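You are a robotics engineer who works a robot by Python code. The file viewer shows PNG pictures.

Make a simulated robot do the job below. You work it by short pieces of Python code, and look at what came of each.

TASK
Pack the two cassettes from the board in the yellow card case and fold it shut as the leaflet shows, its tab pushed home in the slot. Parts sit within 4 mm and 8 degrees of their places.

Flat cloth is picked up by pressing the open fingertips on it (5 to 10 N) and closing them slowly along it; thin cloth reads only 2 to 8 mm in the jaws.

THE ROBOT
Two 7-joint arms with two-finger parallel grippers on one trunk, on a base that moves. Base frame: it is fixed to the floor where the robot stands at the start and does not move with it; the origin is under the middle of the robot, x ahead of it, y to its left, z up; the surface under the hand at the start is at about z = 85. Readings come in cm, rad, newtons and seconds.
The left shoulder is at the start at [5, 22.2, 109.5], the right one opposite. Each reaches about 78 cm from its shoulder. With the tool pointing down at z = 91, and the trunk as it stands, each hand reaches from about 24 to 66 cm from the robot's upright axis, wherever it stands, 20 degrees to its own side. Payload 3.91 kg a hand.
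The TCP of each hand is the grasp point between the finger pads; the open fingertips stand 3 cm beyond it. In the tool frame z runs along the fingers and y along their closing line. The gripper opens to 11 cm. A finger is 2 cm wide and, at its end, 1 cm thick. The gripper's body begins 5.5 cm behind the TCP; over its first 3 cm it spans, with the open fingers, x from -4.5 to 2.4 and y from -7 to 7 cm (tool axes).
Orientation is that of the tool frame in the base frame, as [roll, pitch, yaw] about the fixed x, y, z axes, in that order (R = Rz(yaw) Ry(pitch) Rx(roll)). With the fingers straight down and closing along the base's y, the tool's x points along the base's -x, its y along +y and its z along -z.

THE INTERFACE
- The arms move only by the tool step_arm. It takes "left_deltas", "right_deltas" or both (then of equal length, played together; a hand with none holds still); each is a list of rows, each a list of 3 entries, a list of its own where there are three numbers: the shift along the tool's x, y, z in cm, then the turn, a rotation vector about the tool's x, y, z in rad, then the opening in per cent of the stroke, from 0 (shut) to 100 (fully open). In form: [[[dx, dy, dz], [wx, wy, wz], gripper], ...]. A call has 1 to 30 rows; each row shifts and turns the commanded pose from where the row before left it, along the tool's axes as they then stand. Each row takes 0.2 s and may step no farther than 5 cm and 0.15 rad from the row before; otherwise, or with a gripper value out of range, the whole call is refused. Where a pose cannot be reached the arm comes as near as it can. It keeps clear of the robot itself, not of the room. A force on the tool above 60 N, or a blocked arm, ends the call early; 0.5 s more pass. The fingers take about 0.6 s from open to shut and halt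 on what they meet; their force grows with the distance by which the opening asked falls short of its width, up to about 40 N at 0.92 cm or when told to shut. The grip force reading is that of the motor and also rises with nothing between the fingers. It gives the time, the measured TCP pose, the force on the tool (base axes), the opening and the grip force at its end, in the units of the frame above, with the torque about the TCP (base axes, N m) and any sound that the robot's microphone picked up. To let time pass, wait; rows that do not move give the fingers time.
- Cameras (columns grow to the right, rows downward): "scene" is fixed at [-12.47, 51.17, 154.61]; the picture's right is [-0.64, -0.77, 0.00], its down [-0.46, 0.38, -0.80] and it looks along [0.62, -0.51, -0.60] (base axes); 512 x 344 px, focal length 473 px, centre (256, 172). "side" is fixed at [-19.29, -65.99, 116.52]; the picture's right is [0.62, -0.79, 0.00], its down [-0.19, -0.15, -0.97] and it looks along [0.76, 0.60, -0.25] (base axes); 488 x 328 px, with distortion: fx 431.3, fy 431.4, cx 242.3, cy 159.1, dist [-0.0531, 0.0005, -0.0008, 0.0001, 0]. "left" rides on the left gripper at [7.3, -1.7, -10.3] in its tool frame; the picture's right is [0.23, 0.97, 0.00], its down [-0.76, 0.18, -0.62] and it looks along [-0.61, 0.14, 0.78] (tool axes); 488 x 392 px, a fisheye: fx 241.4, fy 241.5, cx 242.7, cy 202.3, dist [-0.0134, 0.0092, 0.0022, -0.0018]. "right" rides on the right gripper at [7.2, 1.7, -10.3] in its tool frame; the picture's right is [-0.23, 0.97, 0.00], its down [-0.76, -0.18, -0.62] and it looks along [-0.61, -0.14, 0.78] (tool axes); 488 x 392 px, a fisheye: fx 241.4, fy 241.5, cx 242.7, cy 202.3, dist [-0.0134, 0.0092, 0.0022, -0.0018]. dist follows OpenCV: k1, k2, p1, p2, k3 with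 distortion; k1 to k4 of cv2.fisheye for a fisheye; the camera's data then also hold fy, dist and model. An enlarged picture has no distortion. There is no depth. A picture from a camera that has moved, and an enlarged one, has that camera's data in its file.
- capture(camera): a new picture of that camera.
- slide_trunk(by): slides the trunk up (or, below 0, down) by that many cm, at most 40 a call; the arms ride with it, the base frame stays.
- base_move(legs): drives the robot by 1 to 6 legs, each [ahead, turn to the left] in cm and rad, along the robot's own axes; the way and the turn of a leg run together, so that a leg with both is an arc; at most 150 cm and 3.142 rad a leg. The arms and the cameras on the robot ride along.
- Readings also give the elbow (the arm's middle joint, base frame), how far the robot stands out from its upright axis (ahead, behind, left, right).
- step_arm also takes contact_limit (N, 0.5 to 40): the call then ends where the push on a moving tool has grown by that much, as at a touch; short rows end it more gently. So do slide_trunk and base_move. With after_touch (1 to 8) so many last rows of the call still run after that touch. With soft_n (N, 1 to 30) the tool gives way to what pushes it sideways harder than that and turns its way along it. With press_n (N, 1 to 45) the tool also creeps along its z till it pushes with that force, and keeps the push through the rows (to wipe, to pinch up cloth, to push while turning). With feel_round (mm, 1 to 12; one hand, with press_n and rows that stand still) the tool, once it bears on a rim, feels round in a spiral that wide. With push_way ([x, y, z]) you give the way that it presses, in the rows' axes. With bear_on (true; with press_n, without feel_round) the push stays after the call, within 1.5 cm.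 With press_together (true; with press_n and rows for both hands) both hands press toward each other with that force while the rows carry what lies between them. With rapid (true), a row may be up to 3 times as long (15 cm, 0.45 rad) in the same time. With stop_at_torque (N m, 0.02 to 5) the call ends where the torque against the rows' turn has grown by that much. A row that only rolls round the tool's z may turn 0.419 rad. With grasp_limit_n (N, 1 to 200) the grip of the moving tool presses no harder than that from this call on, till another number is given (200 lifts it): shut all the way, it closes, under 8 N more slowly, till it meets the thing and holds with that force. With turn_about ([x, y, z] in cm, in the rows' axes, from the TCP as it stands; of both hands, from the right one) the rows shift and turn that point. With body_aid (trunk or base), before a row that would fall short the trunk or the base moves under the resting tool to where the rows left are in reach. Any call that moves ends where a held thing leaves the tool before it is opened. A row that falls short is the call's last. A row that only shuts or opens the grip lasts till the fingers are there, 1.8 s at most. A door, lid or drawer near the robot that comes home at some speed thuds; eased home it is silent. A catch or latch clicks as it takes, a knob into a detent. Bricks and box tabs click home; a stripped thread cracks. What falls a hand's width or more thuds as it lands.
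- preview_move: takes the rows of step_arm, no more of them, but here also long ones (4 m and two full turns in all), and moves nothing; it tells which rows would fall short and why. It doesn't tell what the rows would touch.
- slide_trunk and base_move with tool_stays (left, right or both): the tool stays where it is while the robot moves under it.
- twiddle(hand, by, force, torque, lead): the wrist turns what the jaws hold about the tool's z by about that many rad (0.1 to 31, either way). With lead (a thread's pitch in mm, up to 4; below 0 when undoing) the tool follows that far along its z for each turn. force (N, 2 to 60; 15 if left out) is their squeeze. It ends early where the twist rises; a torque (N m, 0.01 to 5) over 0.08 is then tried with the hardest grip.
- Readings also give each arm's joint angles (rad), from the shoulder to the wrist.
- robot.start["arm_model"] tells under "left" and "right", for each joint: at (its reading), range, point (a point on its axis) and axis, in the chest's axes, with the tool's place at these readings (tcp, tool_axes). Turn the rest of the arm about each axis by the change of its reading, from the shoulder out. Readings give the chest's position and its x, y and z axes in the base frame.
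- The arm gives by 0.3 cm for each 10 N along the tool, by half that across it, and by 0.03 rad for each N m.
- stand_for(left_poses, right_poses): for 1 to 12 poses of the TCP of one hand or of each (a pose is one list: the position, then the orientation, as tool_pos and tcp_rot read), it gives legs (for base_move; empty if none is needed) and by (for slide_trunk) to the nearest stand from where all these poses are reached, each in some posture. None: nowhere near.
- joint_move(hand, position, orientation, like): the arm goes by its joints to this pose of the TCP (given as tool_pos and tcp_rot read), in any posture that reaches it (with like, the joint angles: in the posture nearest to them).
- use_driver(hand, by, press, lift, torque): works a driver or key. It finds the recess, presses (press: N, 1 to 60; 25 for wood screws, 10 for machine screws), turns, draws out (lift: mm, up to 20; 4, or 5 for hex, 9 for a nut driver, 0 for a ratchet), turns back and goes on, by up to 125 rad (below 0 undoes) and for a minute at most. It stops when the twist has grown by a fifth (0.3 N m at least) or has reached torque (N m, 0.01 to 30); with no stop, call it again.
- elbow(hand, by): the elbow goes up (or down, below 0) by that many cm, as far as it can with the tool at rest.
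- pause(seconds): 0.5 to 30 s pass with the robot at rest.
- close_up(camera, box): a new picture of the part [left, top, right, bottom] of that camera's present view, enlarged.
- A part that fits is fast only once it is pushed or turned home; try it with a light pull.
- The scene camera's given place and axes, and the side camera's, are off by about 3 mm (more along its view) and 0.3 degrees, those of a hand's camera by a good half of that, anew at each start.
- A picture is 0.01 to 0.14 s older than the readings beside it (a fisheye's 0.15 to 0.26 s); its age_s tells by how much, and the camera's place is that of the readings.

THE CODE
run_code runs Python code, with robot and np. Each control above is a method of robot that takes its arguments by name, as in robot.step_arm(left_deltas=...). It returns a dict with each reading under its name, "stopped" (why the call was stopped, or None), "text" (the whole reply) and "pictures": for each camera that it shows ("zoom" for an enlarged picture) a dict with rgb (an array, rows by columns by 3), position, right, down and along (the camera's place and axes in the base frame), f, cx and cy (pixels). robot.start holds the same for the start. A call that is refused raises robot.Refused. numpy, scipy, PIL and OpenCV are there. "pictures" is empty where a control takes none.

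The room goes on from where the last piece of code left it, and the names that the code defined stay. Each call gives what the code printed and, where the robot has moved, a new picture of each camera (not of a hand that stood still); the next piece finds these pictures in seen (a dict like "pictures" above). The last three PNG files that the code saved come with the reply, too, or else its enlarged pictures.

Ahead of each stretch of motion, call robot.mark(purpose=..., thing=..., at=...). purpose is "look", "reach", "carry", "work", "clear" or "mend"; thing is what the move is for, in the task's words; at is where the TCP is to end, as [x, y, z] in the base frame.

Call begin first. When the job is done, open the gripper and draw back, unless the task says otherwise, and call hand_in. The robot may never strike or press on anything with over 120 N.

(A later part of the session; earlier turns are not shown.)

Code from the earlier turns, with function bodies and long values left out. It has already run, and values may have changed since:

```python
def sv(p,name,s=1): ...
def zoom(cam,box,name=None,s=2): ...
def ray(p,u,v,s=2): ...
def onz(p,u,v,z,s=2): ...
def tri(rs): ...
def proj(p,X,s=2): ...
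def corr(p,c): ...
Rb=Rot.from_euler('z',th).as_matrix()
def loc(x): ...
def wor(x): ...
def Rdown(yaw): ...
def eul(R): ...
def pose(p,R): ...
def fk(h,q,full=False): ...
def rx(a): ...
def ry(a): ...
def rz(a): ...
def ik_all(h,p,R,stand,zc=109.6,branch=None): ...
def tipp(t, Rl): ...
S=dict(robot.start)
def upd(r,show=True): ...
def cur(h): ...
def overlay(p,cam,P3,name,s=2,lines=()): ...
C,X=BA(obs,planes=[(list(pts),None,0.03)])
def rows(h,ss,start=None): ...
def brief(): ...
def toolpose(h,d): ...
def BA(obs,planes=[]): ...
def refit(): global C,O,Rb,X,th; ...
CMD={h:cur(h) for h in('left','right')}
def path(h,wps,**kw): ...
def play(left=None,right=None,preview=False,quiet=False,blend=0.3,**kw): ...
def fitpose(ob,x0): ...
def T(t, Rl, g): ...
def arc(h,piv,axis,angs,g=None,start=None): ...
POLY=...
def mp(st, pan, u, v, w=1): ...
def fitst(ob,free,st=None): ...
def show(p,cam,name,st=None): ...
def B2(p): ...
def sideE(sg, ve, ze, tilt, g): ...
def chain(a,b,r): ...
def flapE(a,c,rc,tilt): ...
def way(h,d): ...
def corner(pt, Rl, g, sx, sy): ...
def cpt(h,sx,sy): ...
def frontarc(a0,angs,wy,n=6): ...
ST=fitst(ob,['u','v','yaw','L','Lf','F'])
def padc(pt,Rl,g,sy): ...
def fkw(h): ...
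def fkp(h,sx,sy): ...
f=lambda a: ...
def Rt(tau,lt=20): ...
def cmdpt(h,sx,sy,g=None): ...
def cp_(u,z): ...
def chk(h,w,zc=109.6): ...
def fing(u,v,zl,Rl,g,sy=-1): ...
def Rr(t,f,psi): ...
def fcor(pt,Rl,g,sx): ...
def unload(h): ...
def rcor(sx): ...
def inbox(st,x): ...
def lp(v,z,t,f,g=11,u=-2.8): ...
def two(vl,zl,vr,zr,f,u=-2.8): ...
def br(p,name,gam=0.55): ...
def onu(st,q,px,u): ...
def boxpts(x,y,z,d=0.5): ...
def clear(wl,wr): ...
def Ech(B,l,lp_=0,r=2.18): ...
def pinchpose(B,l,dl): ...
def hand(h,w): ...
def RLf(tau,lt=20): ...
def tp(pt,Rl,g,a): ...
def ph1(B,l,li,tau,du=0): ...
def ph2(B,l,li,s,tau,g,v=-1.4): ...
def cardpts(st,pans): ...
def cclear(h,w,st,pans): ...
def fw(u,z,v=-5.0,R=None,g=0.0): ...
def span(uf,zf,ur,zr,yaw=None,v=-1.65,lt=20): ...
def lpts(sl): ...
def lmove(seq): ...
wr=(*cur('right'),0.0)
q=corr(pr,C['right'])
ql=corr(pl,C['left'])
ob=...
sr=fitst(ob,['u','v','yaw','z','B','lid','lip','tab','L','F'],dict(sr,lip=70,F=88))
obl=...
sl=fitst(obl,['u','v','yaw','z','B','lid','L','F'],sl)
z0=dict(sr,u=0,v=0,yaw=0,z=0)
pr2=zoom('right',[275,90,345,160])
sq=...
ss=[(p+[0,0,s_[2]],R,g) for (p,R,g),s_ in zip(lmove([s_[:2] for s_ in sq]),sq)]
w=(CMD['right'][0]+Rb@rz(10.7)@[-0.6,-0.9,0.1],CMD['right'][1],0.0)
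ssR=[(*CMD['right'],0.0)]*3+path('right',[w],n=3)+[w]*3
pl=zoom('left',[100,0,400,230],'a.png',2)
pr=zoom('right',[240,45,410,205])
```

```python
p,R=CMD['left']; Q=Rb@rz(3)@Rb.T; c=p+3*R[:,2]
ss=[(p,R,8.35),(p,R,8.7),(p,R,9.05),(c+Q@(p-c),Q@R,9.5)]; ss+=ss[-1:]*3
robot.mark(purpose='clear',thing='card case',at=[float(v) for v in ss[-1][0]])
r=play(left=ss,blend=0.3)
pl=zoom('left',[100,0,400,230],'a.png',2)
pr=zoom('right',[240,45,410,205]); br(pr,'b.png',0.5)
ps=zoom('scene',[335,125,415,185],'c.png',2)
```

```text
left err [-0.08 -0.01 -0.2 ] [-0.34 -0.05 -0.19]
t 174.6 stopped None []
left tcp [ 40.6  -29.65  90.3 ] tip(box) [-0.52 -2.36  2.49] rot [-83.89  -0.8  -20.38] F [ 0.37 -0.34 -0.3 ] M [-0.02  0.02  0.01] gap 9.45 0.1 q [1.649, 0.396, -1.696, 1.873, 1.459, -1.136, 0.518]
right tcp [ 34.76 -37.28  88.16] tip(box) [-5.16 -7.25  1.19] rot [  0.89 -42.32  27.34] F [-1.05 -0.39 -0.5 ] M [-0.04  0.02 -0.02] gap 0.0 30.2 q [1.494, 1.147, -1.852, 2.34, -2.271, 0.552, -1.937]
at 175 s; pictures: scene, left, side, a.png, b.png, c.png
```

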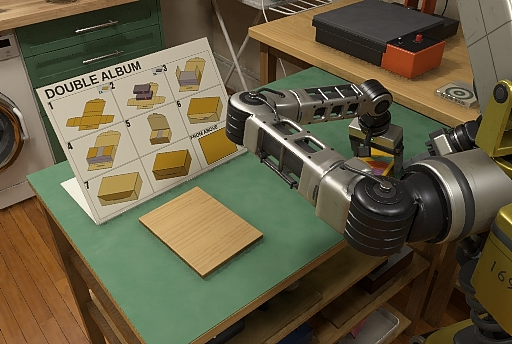

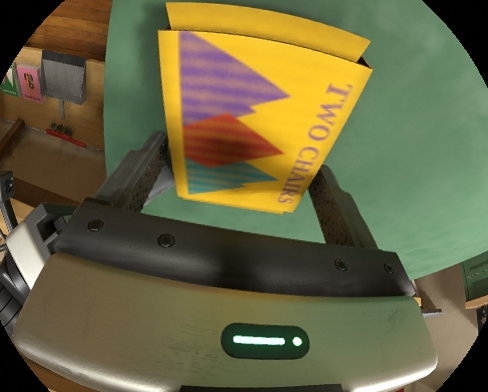

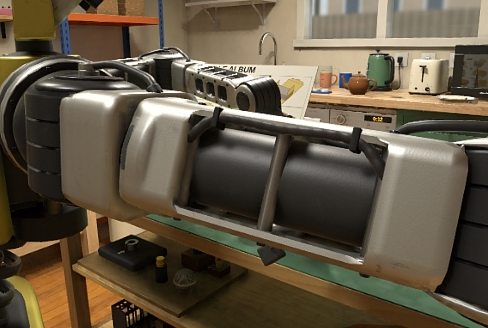

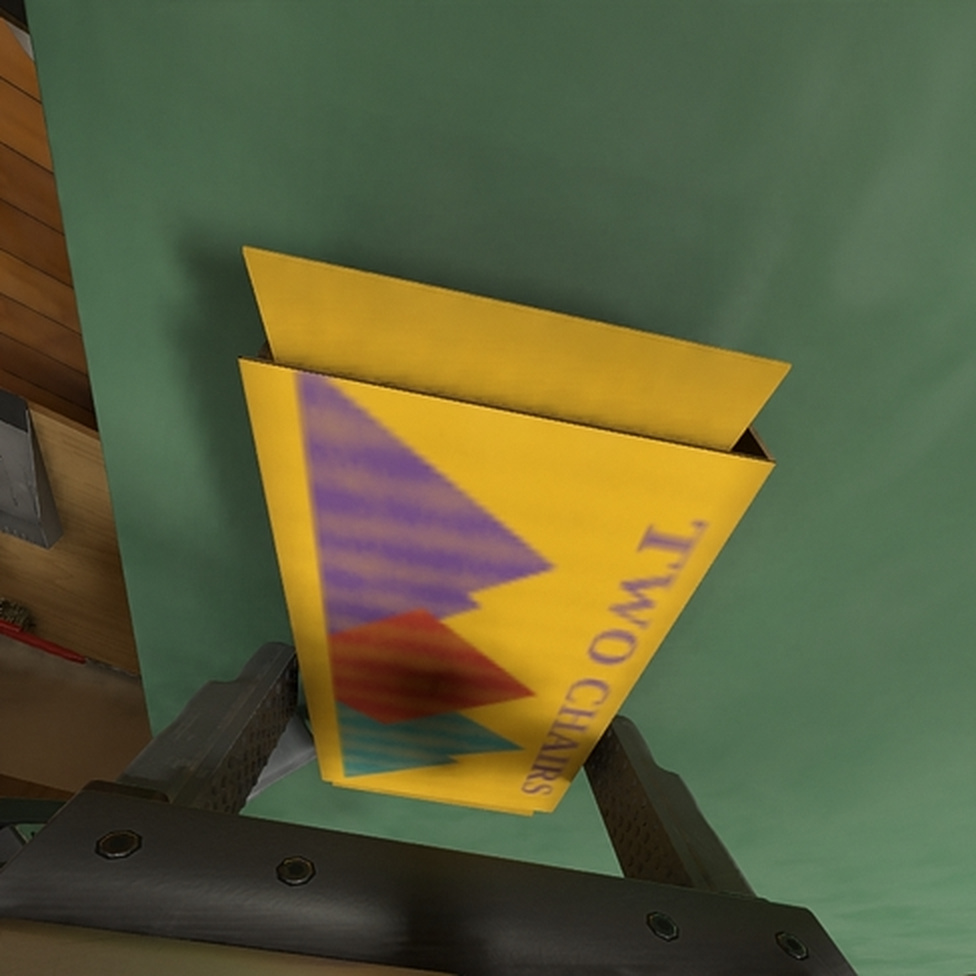

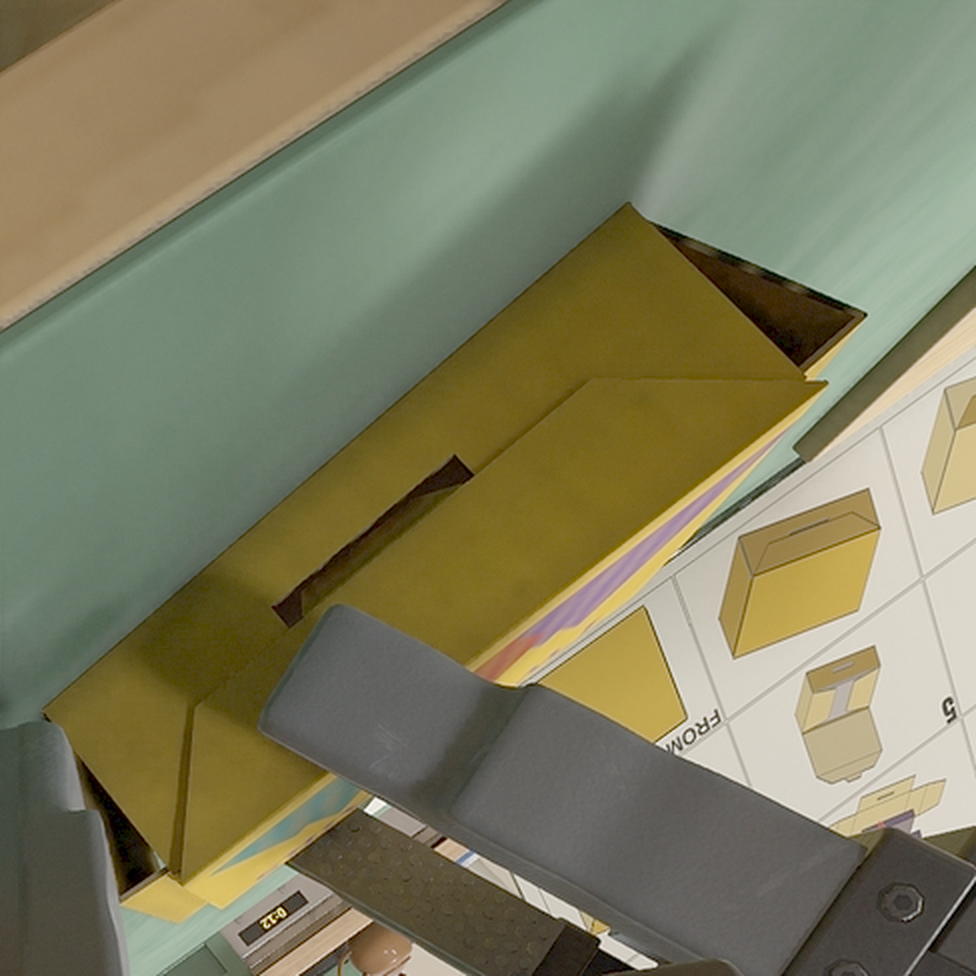

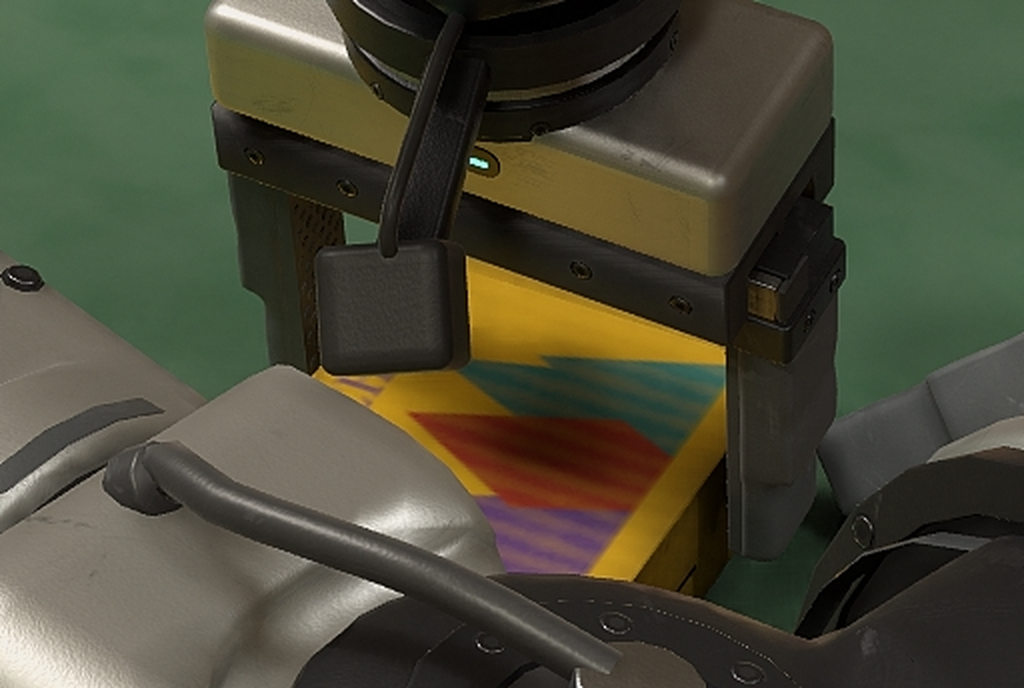

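```python
q=corr(pr,C['right']); ql=corr(pl,C['left'])
ob=[(q,('F',-3.9,5.69,-1),(628,201)),(q,('F',-3.9,-5.69,-1),(44,711)),(q,('F',-7.69,5.69,-1),(806,378)),(q,('F',-5.24,1.74,-1),(455,454)),(q,('F',-5.24,-1.74,-1),(271,606)),(q,('F',-5.73,-1.74,-1),(290,629)),(q,('L',-3.8,9.4,0),(865,315)),(q,('R',-3.8,-9.4,0),(119,902)),(q,('lip',16.02,-5.69,-1),(181,877)),
(q,('lip',16.02,5.69,-1),(826,381)),(q,('lip',18.2,3.73,-1),(592,379)),(q,('lip',18.2,-3.73,-1),(194,707))]
sr=fitst(ob,['u','v','yaw','z','B','lid','lip','L','R','F'],dict(sr,lip=90,F=92,B=86,lid=92))
obl=[(ql,('L',-3.8,9.4,0),(243,246)),(ql,('L',3.8,9.4,0),(791,364)),(ql,('B',7.9,5.69,0),(773,461)),(ql,('B',7.9,-5.69,0),(552,811)),(ql,('lid',16.02,5.69,-1),(240,357)),(ql,('lid',16.02,-5.69,-1),(322,779)),(ql,('R',3.8,-9.4,0),(532,815))]
sl=fitst(obl,['u','v','yaw','z','B','lid','L','R'],sl)
print(lpts(sl))
ST.update(sr); ST['z']=0; ST['tab']=85
def inw(st,x): return rz(st['yaw'])@np.array(x,float)+[st['u'],st['v'],st['z']]
def lside(v,z,g,lt=25,u=0.0): return tp(inw(sl,[u,v,z]),rz(sl['yaw'])@Rt(0,lt),g,[-1,0,3])
RS=rz(sr['yaw'])@Rr(27,40,0)
def rside(u,v,z,R=None): return tp(inw(sr,[u,v,z]),RS if R is None else R,0.0,[0.95,0.85,2.8])
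p,R=cur('right'); print(inbox(sr,p+R@[0.95,0.85,2.8]),(rz(-sr['yaw'])@RS).round(2))
p,R=cur('left'); print(inbox(sl,p+R@[-1,0,3]))
```

```text
{'u': -1.19, 'v': 0.4, 'yaw': 11.02, 'z': -0.03, 'B': 83.93, 'lid': 96.17, 'lip': 88.6, 'L': 76.08, 'R': 74.71, 'F': 94.37} res [-2. -1. -1. -4.  2.  1.  2.  2.  3.  3.  3.  2. -2. -2. -1. -3. -1.  5. -2. -2. -0. -1. -0.  1.]
{'u': -1.33, 'v': 0.35, 'yaw': 11.11, 'z': 0.06, 'B': 86.05, 'lid': 94.28, 'L': 75.1, 'R': 74.99} res [ 2.  0. -2. -2.  0.  0. -2.  4.  0. -2.  1.  2.  1.  1.]
[array([ 5.05, -2.3 ,  1.97]), array([ 4.9 , -4.17,  2.66]), array([-4.36, -1.46,  2.2 ]), array([-4.51, -3.33,  2.89])]
[-6.01 -5.64  1.13] [[-0.77  0.    0.64]
 [ 0.29  0.89  0.35]
 [-0.57  0.45 -0.68]]
[ 0.2  -3.75  2.84]
at 175 s; pictures: none, as the robot has not moved
```

```python
WL=[lside(-2.5,2.95,11,21,0.2),lside(7.25,3.0,11,25,0.15)]
ssL=path('left',WL,n=8); ssL=[(p,R,11.0) for p,R,g in ssL]
ssL+=[lside(7.3,3.0,11,25,0.1),lside(7.25,3.0,7,25,0.05),lside(7.15,3.0,3,25),lside(7.0,3.0,3,25),lside(7.0,3.0,3,25)]
WR=[rside(-5.8,-7.4,2.0),rside(-3.0,-7.5,2.9),rside(0,-7.1,3.0)]
ssR=[(*CMD['right'],0.0)]+path('right',WR,n=11,rnd=0.2); ssR+=ssR[-1:]
pans=['L','Lf','R','Rf','F','B','lid','lip']; ok=True
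for a_,b_ in zip(ssL,ssR):
    c=(clear(a_,b_),cclear('left',a_,dict(sl,Lf=105,Rf=105,F=94,lip=89),pans),cclear('right',b_,dict(sr,Lf=105,Rf=105),pans)); print(c); ok&=c[0]>1.3 and c[1]>0.3 and c[2]>0.25
assert ok and play(left=ssL,right=ssR,preview=True)
robot.mark(purpose='reach',thing='side walls of the card case',at=[float(v) for v in ssL[-1][0]])
r=play(left=ssL,right=ssR)
pl=zoom('left',[100,30,400,240],'a.png',2)
pr=zoom('right',[200,20,450,220]); br(pr,'b.png',0.5)
ps=zoom('scene',[335,125,415,185],'c.png',2)
```

```text
(2.8, 1.16, 0.66)
(3.5, 1.34, 0.63)
(5.7, 1.35, 0.63)
(7.9, 1.36, 0.73)
(10.2, 1.37, 0.9)
(12.4, 1.4, 1.09)
(13.7, 1.55, 1.04)
(13.9, 1.7, 0.79)
(13.5, 1.76, 0.68)
(12.9, 0.69, 0.51)
(12.5, 0.59, 0.39)
(12.2, 0.45, 0.33)
(12.2, 0.45, 0.33)
every row is in reach
left err [ 0.    0.15 -0.1 ] [ 0.02 -0.19  0.13]
right err [-0.14 -0.04 -0.02] [ 0.37  0.08 -0.  ]
t 177.4 stopped None []
left tcp [ 36.92 -19.16  90.25] tip(box) [-2.84  8.27  2.53] rot [-79.87  -4.9  -24.59] F [-0.13  0.62  0.3 ] M [-0.02  0.05  0.02] gap 3.01 0.0 q [1.682, 0.749, -1.766, 2.356, 1.234, -1.107, 0.789]
right tcp [ 41.32 -37.09  90.02] tip(box) [ 1.05 -7.38  2.98] rot [ 11.87 -34.33  34.57] F [-0.03 -0.3   0.7 ] M [0.   0.02 0.  ] gap 0.0 30.5 q [1.682, 0.934, -1.934, 2.012, -1.485, 0.478, -2.651]
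at 177 s; pictures: scene, right, left, side, a.png, b.png, c.png
```

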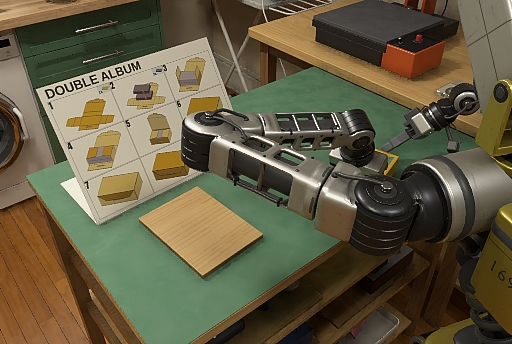

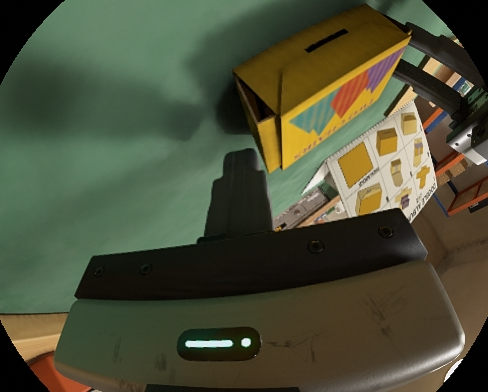

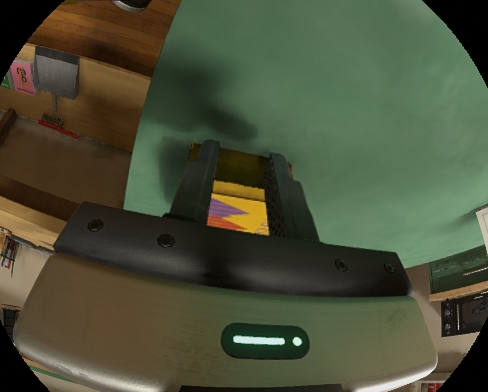

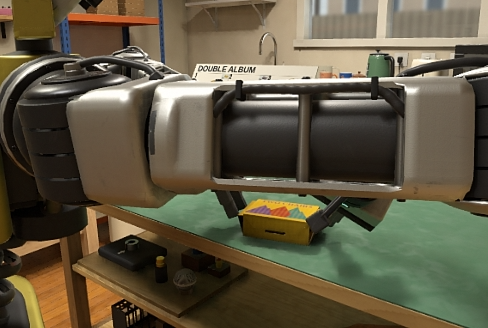

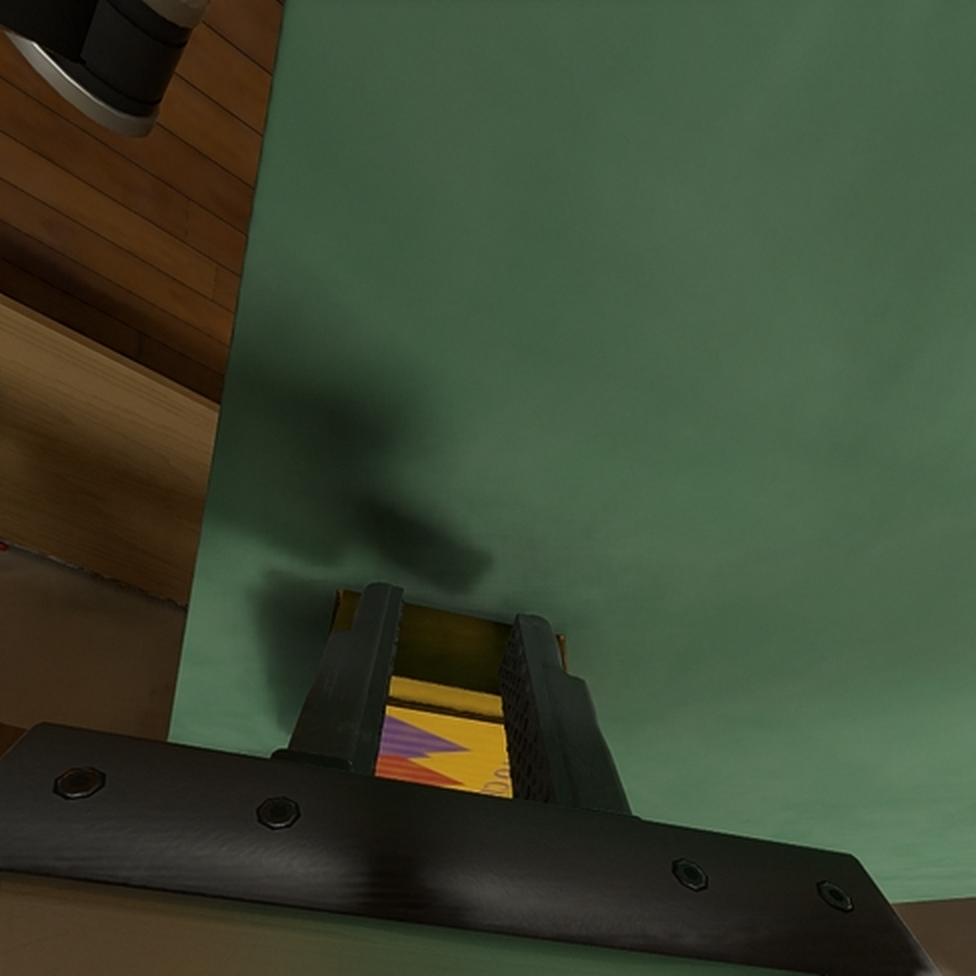

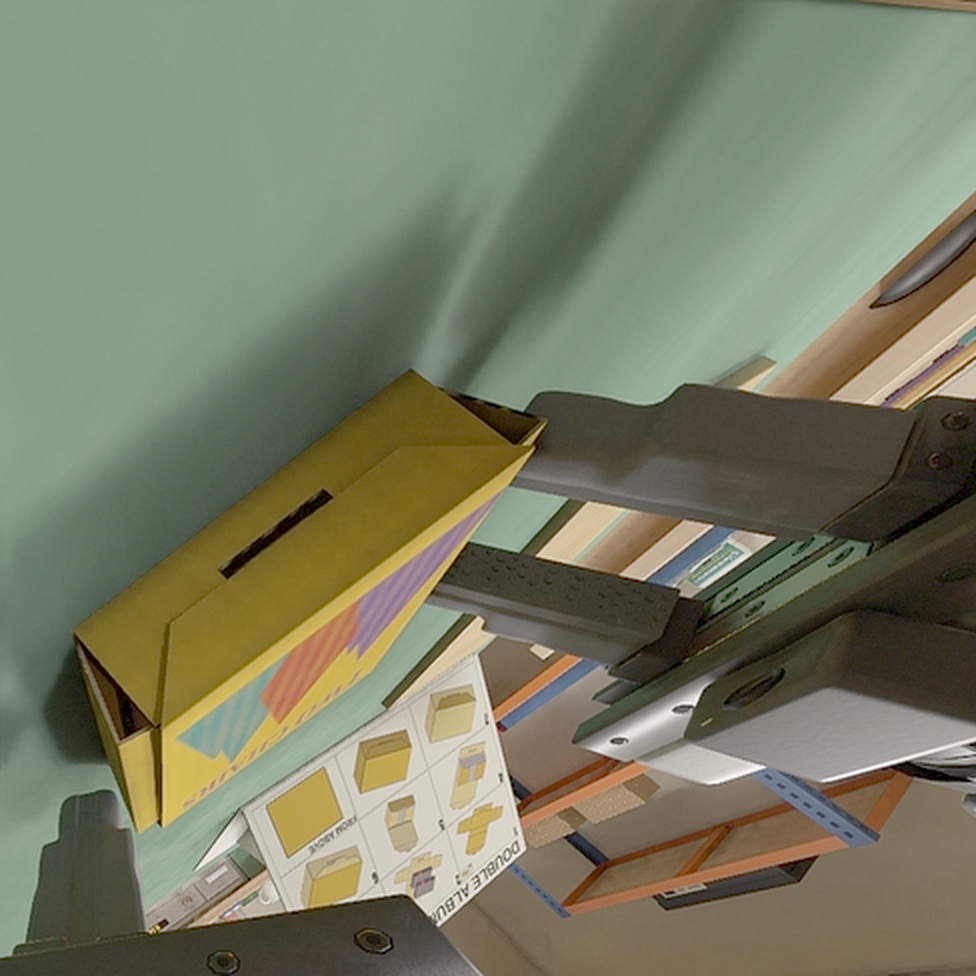

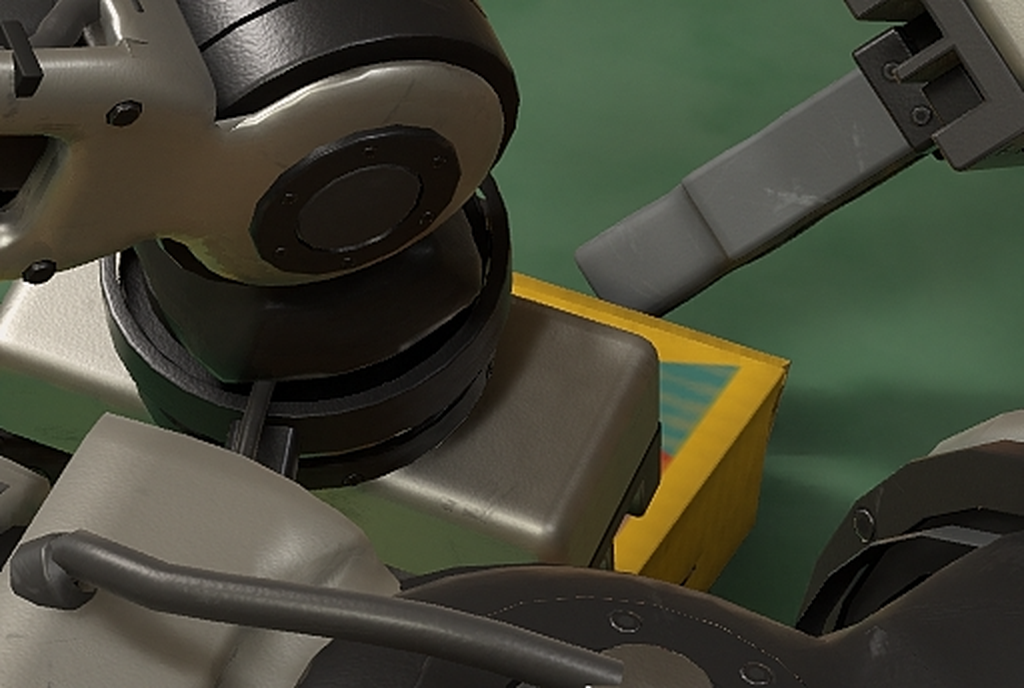

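```python
ssL=path('left',[lside(5.68,3.05,3,25)],n=7); ssR=path('right',[rside(0,-5.68,3.05)],n=7)
ssL+=ssL[-1:]*3; ssR+=ssR[-1:]*3
robot.mark(purpose='work',thing='side walls of the card case',at=[float(v) for v in ssL[-1][0]])
r=play(left=ssL,right=ssR,blend=0,contact_limit=10)
print(S.get('left_mean force'),S.get('right_mean force'))
pr=zoom('right',[210,0,420,185]); br(pr,'b.png',0.5)
pc=zoom('side',[225,180,345,260],'c.png',2)
pl=zoom('left',[160,110,330,240],'a.png',2)
```

```text
left err [-0.14  0.2  -0.15] [ 0.33 -0.04  0.05]
right err [ 0.12 -0.19 -0.05] [-0.28  0.24 -0.12]
t 179.6 stopped None []
left tcp [ 37.16 -20.39  90.25] tip(box) [-2.74  7.03  2.52] rot [-79.89  -4.76 -24.26] F [-0.78  4.91  0.  ] M [0.07 0.04 0.  ] gap 3.01 0.0 q [1.679, 0.703, -1.758, 2.313, 1.248, -1.112, 0.789]
right tcp [ 41.17 -35.85  90.04] tip(box) [ 1.03 -6.16  2.98] rot [ 11.61 -34.21  33.79] F [ 1.05 -4.24 -0.7 ] M [-0.08 -0.04 -0.01] gap 0.0 29.9 q [1.7, 0.908, -1.948, 2.042, -1.585, 0.478, -2.525]
[-1.51, 3.98, 0.16] [1.24, -4.36, -0.58]
at 180 s; pictures: scene, right, left, side, b.png, c.png, a.png
```

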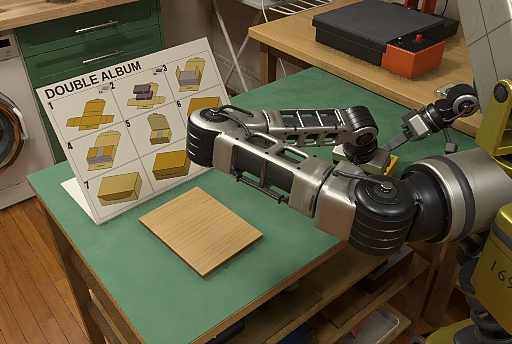

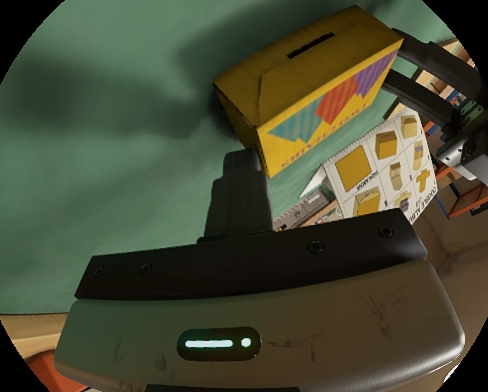

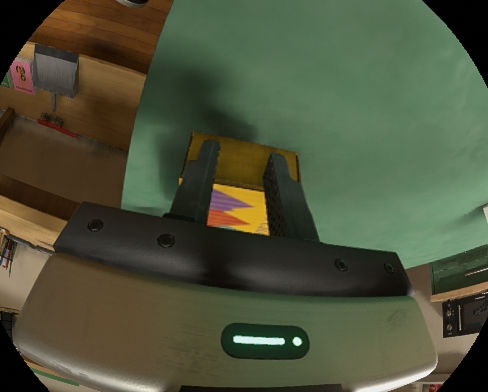

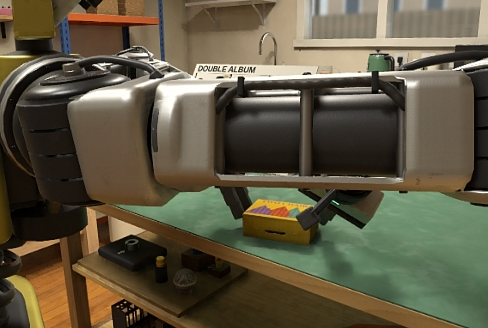

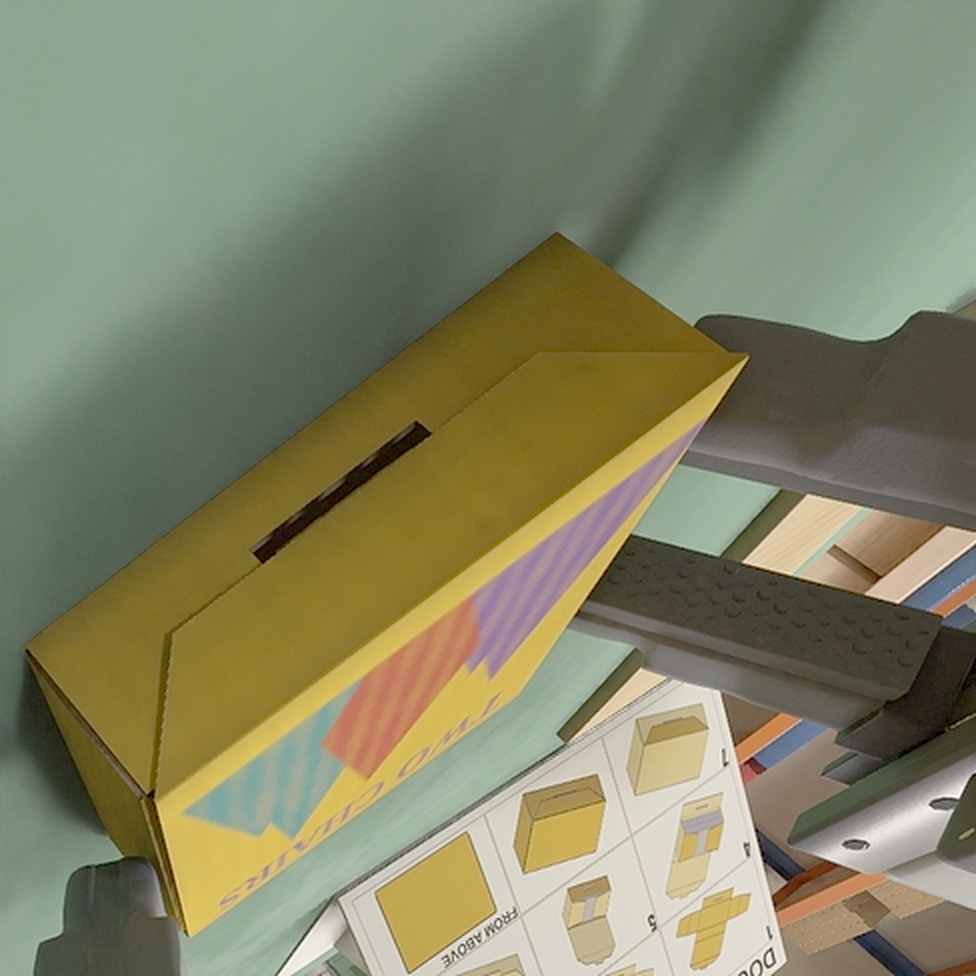

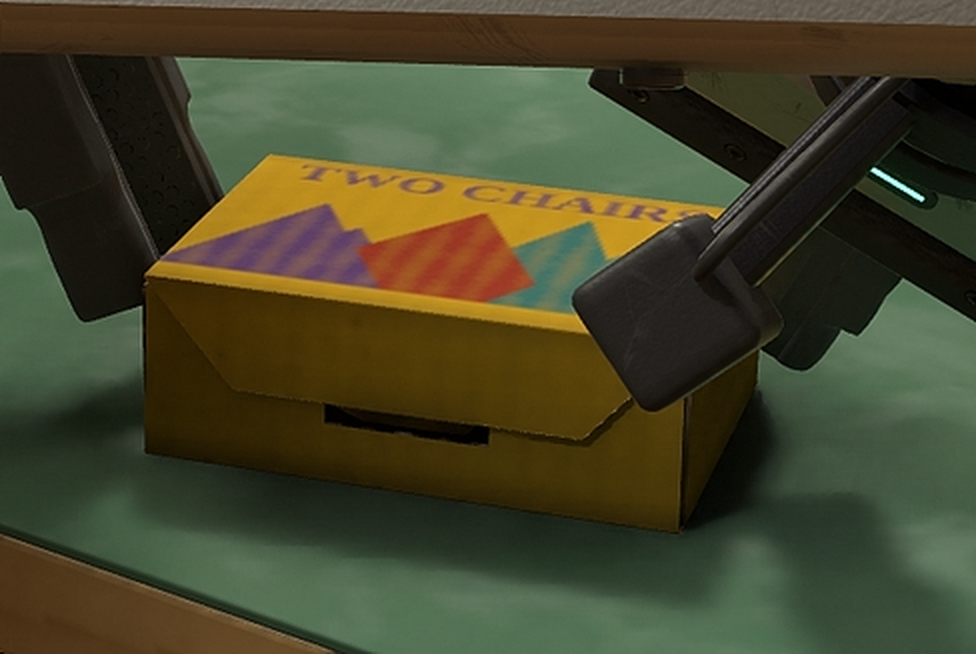

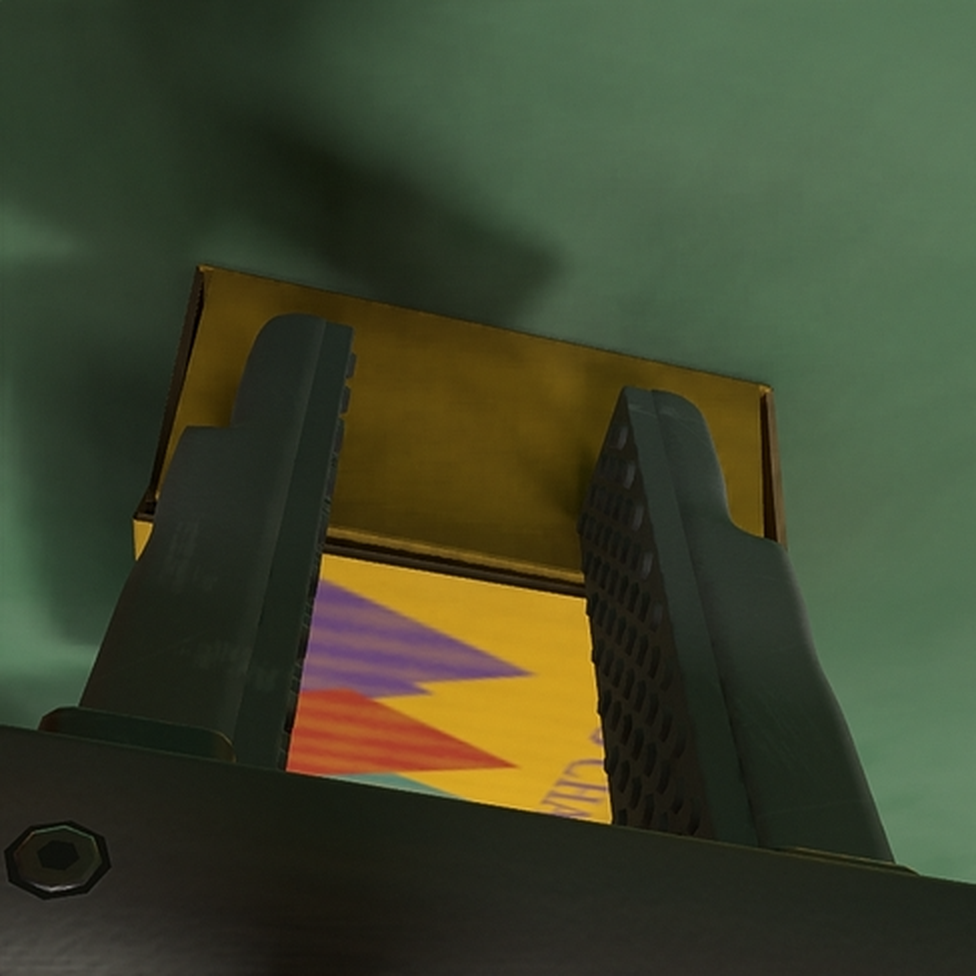

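```python
ssL=[lside(5.55,3.05,3,25)]*3+path('left',[lside(7.6,3.3,3,25)],n=5,start=lside(5.55,3.05,3,25))
ssR=[rside(0,-5.55,3.05)]*3+path('right',[rside(0,-7.6,3.3)],n=5,start=rside(0,-5.55,3.05))
ssL+=ssL[-1:]; ssR+=ssR[-1:]
robot.mark(purpose='clear',thing='card case',at=[float(v) for v in ssL[-1][0]])
r=play(left=ssL,right=ssR)
pr0=zoom('right',[220,0,420,185]); br(pr0,'a.png',0.5)
pc0=zoom('side',[225,180,345,260])
r=upd(robot.pause(seconds=3),False); print([l for l in r['text'].split('\n') if 'heard' in l])
pr=zoom('right',[220,0,420,185]); br(pr,'b.png',0.5)
pc=zoom('side',[225,180,345,260],'c.png',2)
```

```text
left err [-0.03 -0.11  0.03] [ 0.02 -0.19  0.02]
right err [0.02 0.05 0.05] [ 0.17 -0.08 -0.13]
t 181.7 stopped None []
left tcp [ 36.74 -18.85  90.68] tip(box) [-2.98  8.59  2.96] rot [-79.97  -4.85 -24.59] F [ 0.49 -0.15  0.1 ] M [-0.01  0.01 -0.01] gap 3.01 0.1 q [1.686, 0.77, -1.756, 2.375, 1.244, -1.115, 0.782]
right tcp [ 41.62 -37.46  90.39] tip(box) [ 1.32 -7.79  3.35] rot [ 11.84 -34.52  34.34] F [ 0.33  0.27 -0.7 ] M [0. 0. 0.] gap 0.0 30.0 q [1.681, 0.941, -1.918, 2.005, -1.475, 0.496, -2.663]
[]
at 185 s; pictures: scene, right, left, side, a.png, b.png, c.png
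```

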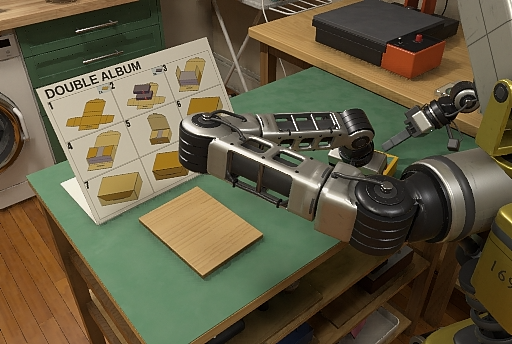

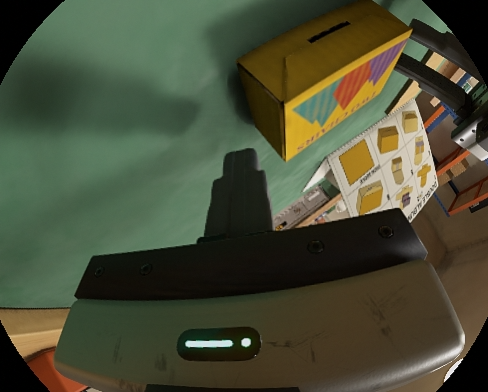

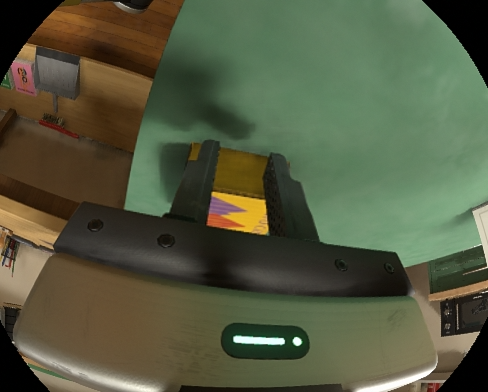

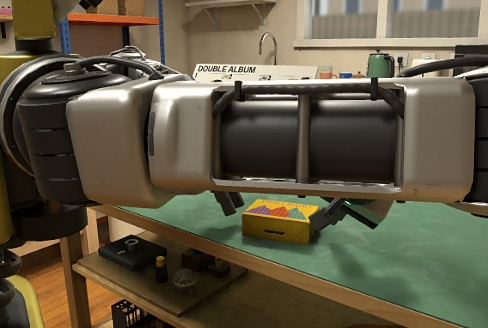

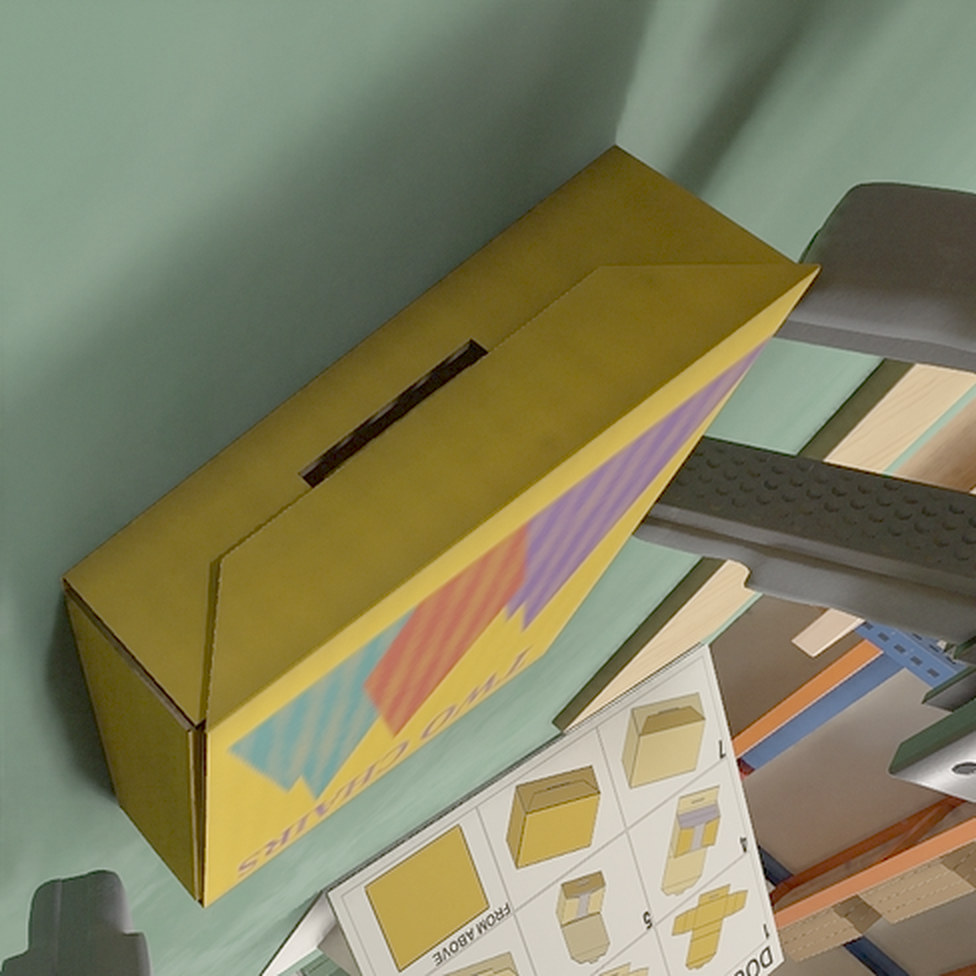

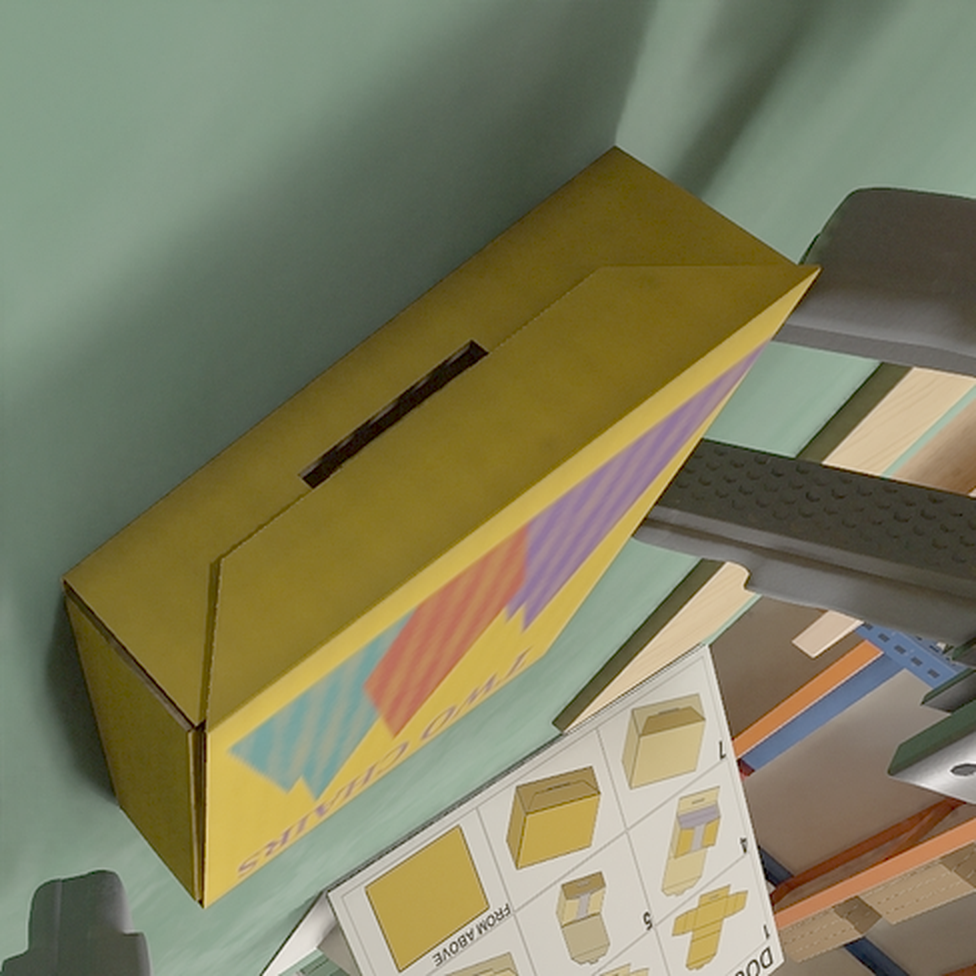

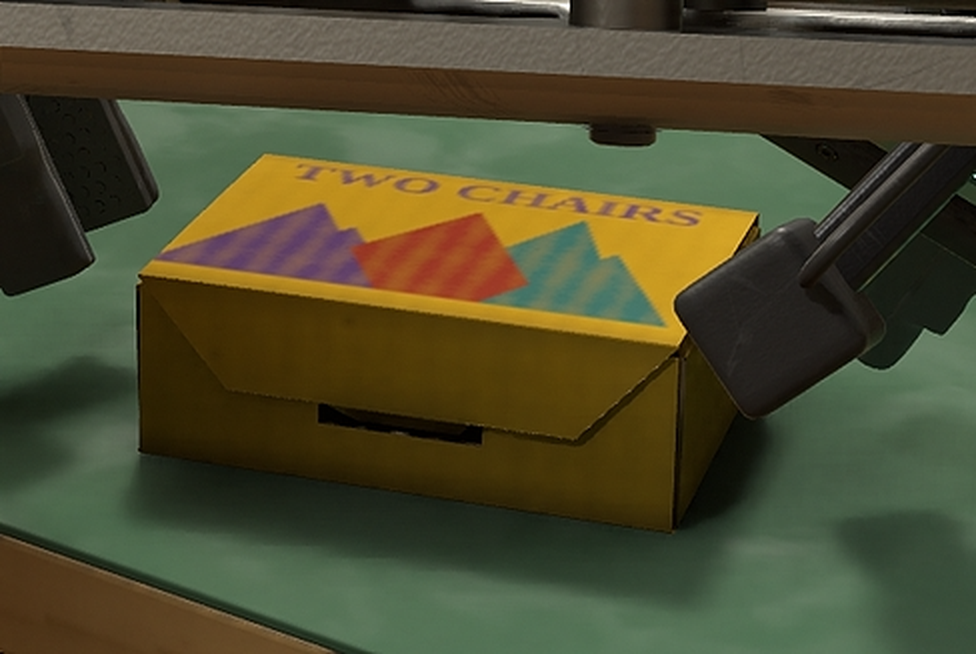

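```python
q=corr(pr,C['right']); qc=corr(pc,C['side'])
ob=[(q,('F',-3.9,5.69,-1),(616,146)),(q,('F',-3.9,-5.69,-1),(63,578)),(q,('F',-5.24,1.74,-1),(471,339)),(q,('F',-5.24,-1.74,-1),(296,475)),(q,('R',-3.8,-9.4,0),(194,728)),(q,('R',3.8,-9.4,0),(200,902)),(q,('R',3.8,-5.75,-1),(120,806)),(q,('lip',16.02,-5.69,-1),(208,733)),
(q,('lip',16.02,5.69,-1),(819,266)),(q,('lip',18.2,3.73,-1),(599,268)),(q,('lip',18.2,-3.73,-1),(221,559)),(q,('lid',7.9,-5.69,-1),(205,907))]
sr=fitst(ob,['u','v','yaw','z','B','lid','lip','R','F'],dict(sr,lip=90,F=90,B=90,lid=90,L=90,R=90))
def avg(cam,box,n=6):
    ps_=[zoom(cam,box) for _ in range(n)]; p=dict(ps_[-1]); p['rgb']=np.mean([a['rgb'] for a in ps_],0); return p
pa=avg('right',[300,10,360,55]); br(pa,'a.png',0.35)
pb=avg('side',[256,220,292,244]); br(pb,'b.png',0.35)
qa=corr(pa,C['right'])
for t in(70,80,90): print(t,proj(qa,wor(np.array([mp(dict(sr,tab=t),'tab',*a,-1) for a in POLY['tab']]))).round().tolist())
print(proj(qa,wor(np.array([mp(sr,'F',*a,-1) for a in[(-5.24,1.74),(-5.24,-1.74)]]))).round().tolist())
```

```text
{'u': -1.35, 'v': 0.47, 'yaw': 11.55, 'z': -0.05, 'B': 85.11, 'lid': 94.9, 'lip': 86.28, 'R': 90.21, 'F': 89.19} res [-4.  1.  0. -1.  3.  1.  4.  0. -4. -3. -1. -5. -2. -0. -2. -1. -1. -1.  3. -1. -1.  4.  5.  6.]
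70 [[726.0, 348.0], [545.0, 547.0], [210.0, 807.0], [216.0, 744.0]]
80 [[725.0, 351.0], [561.0, 575.0], [226.0, 834.0], [215.0, 746.0]]
90 [[723.0, 354.0], [580.0, 599.0], [245.0, 858.0], [214.0, 749.0]]
[[703.0, 287.0], [120.0, 740.0]]
at 185 s; pictures: a.png, b.png
```

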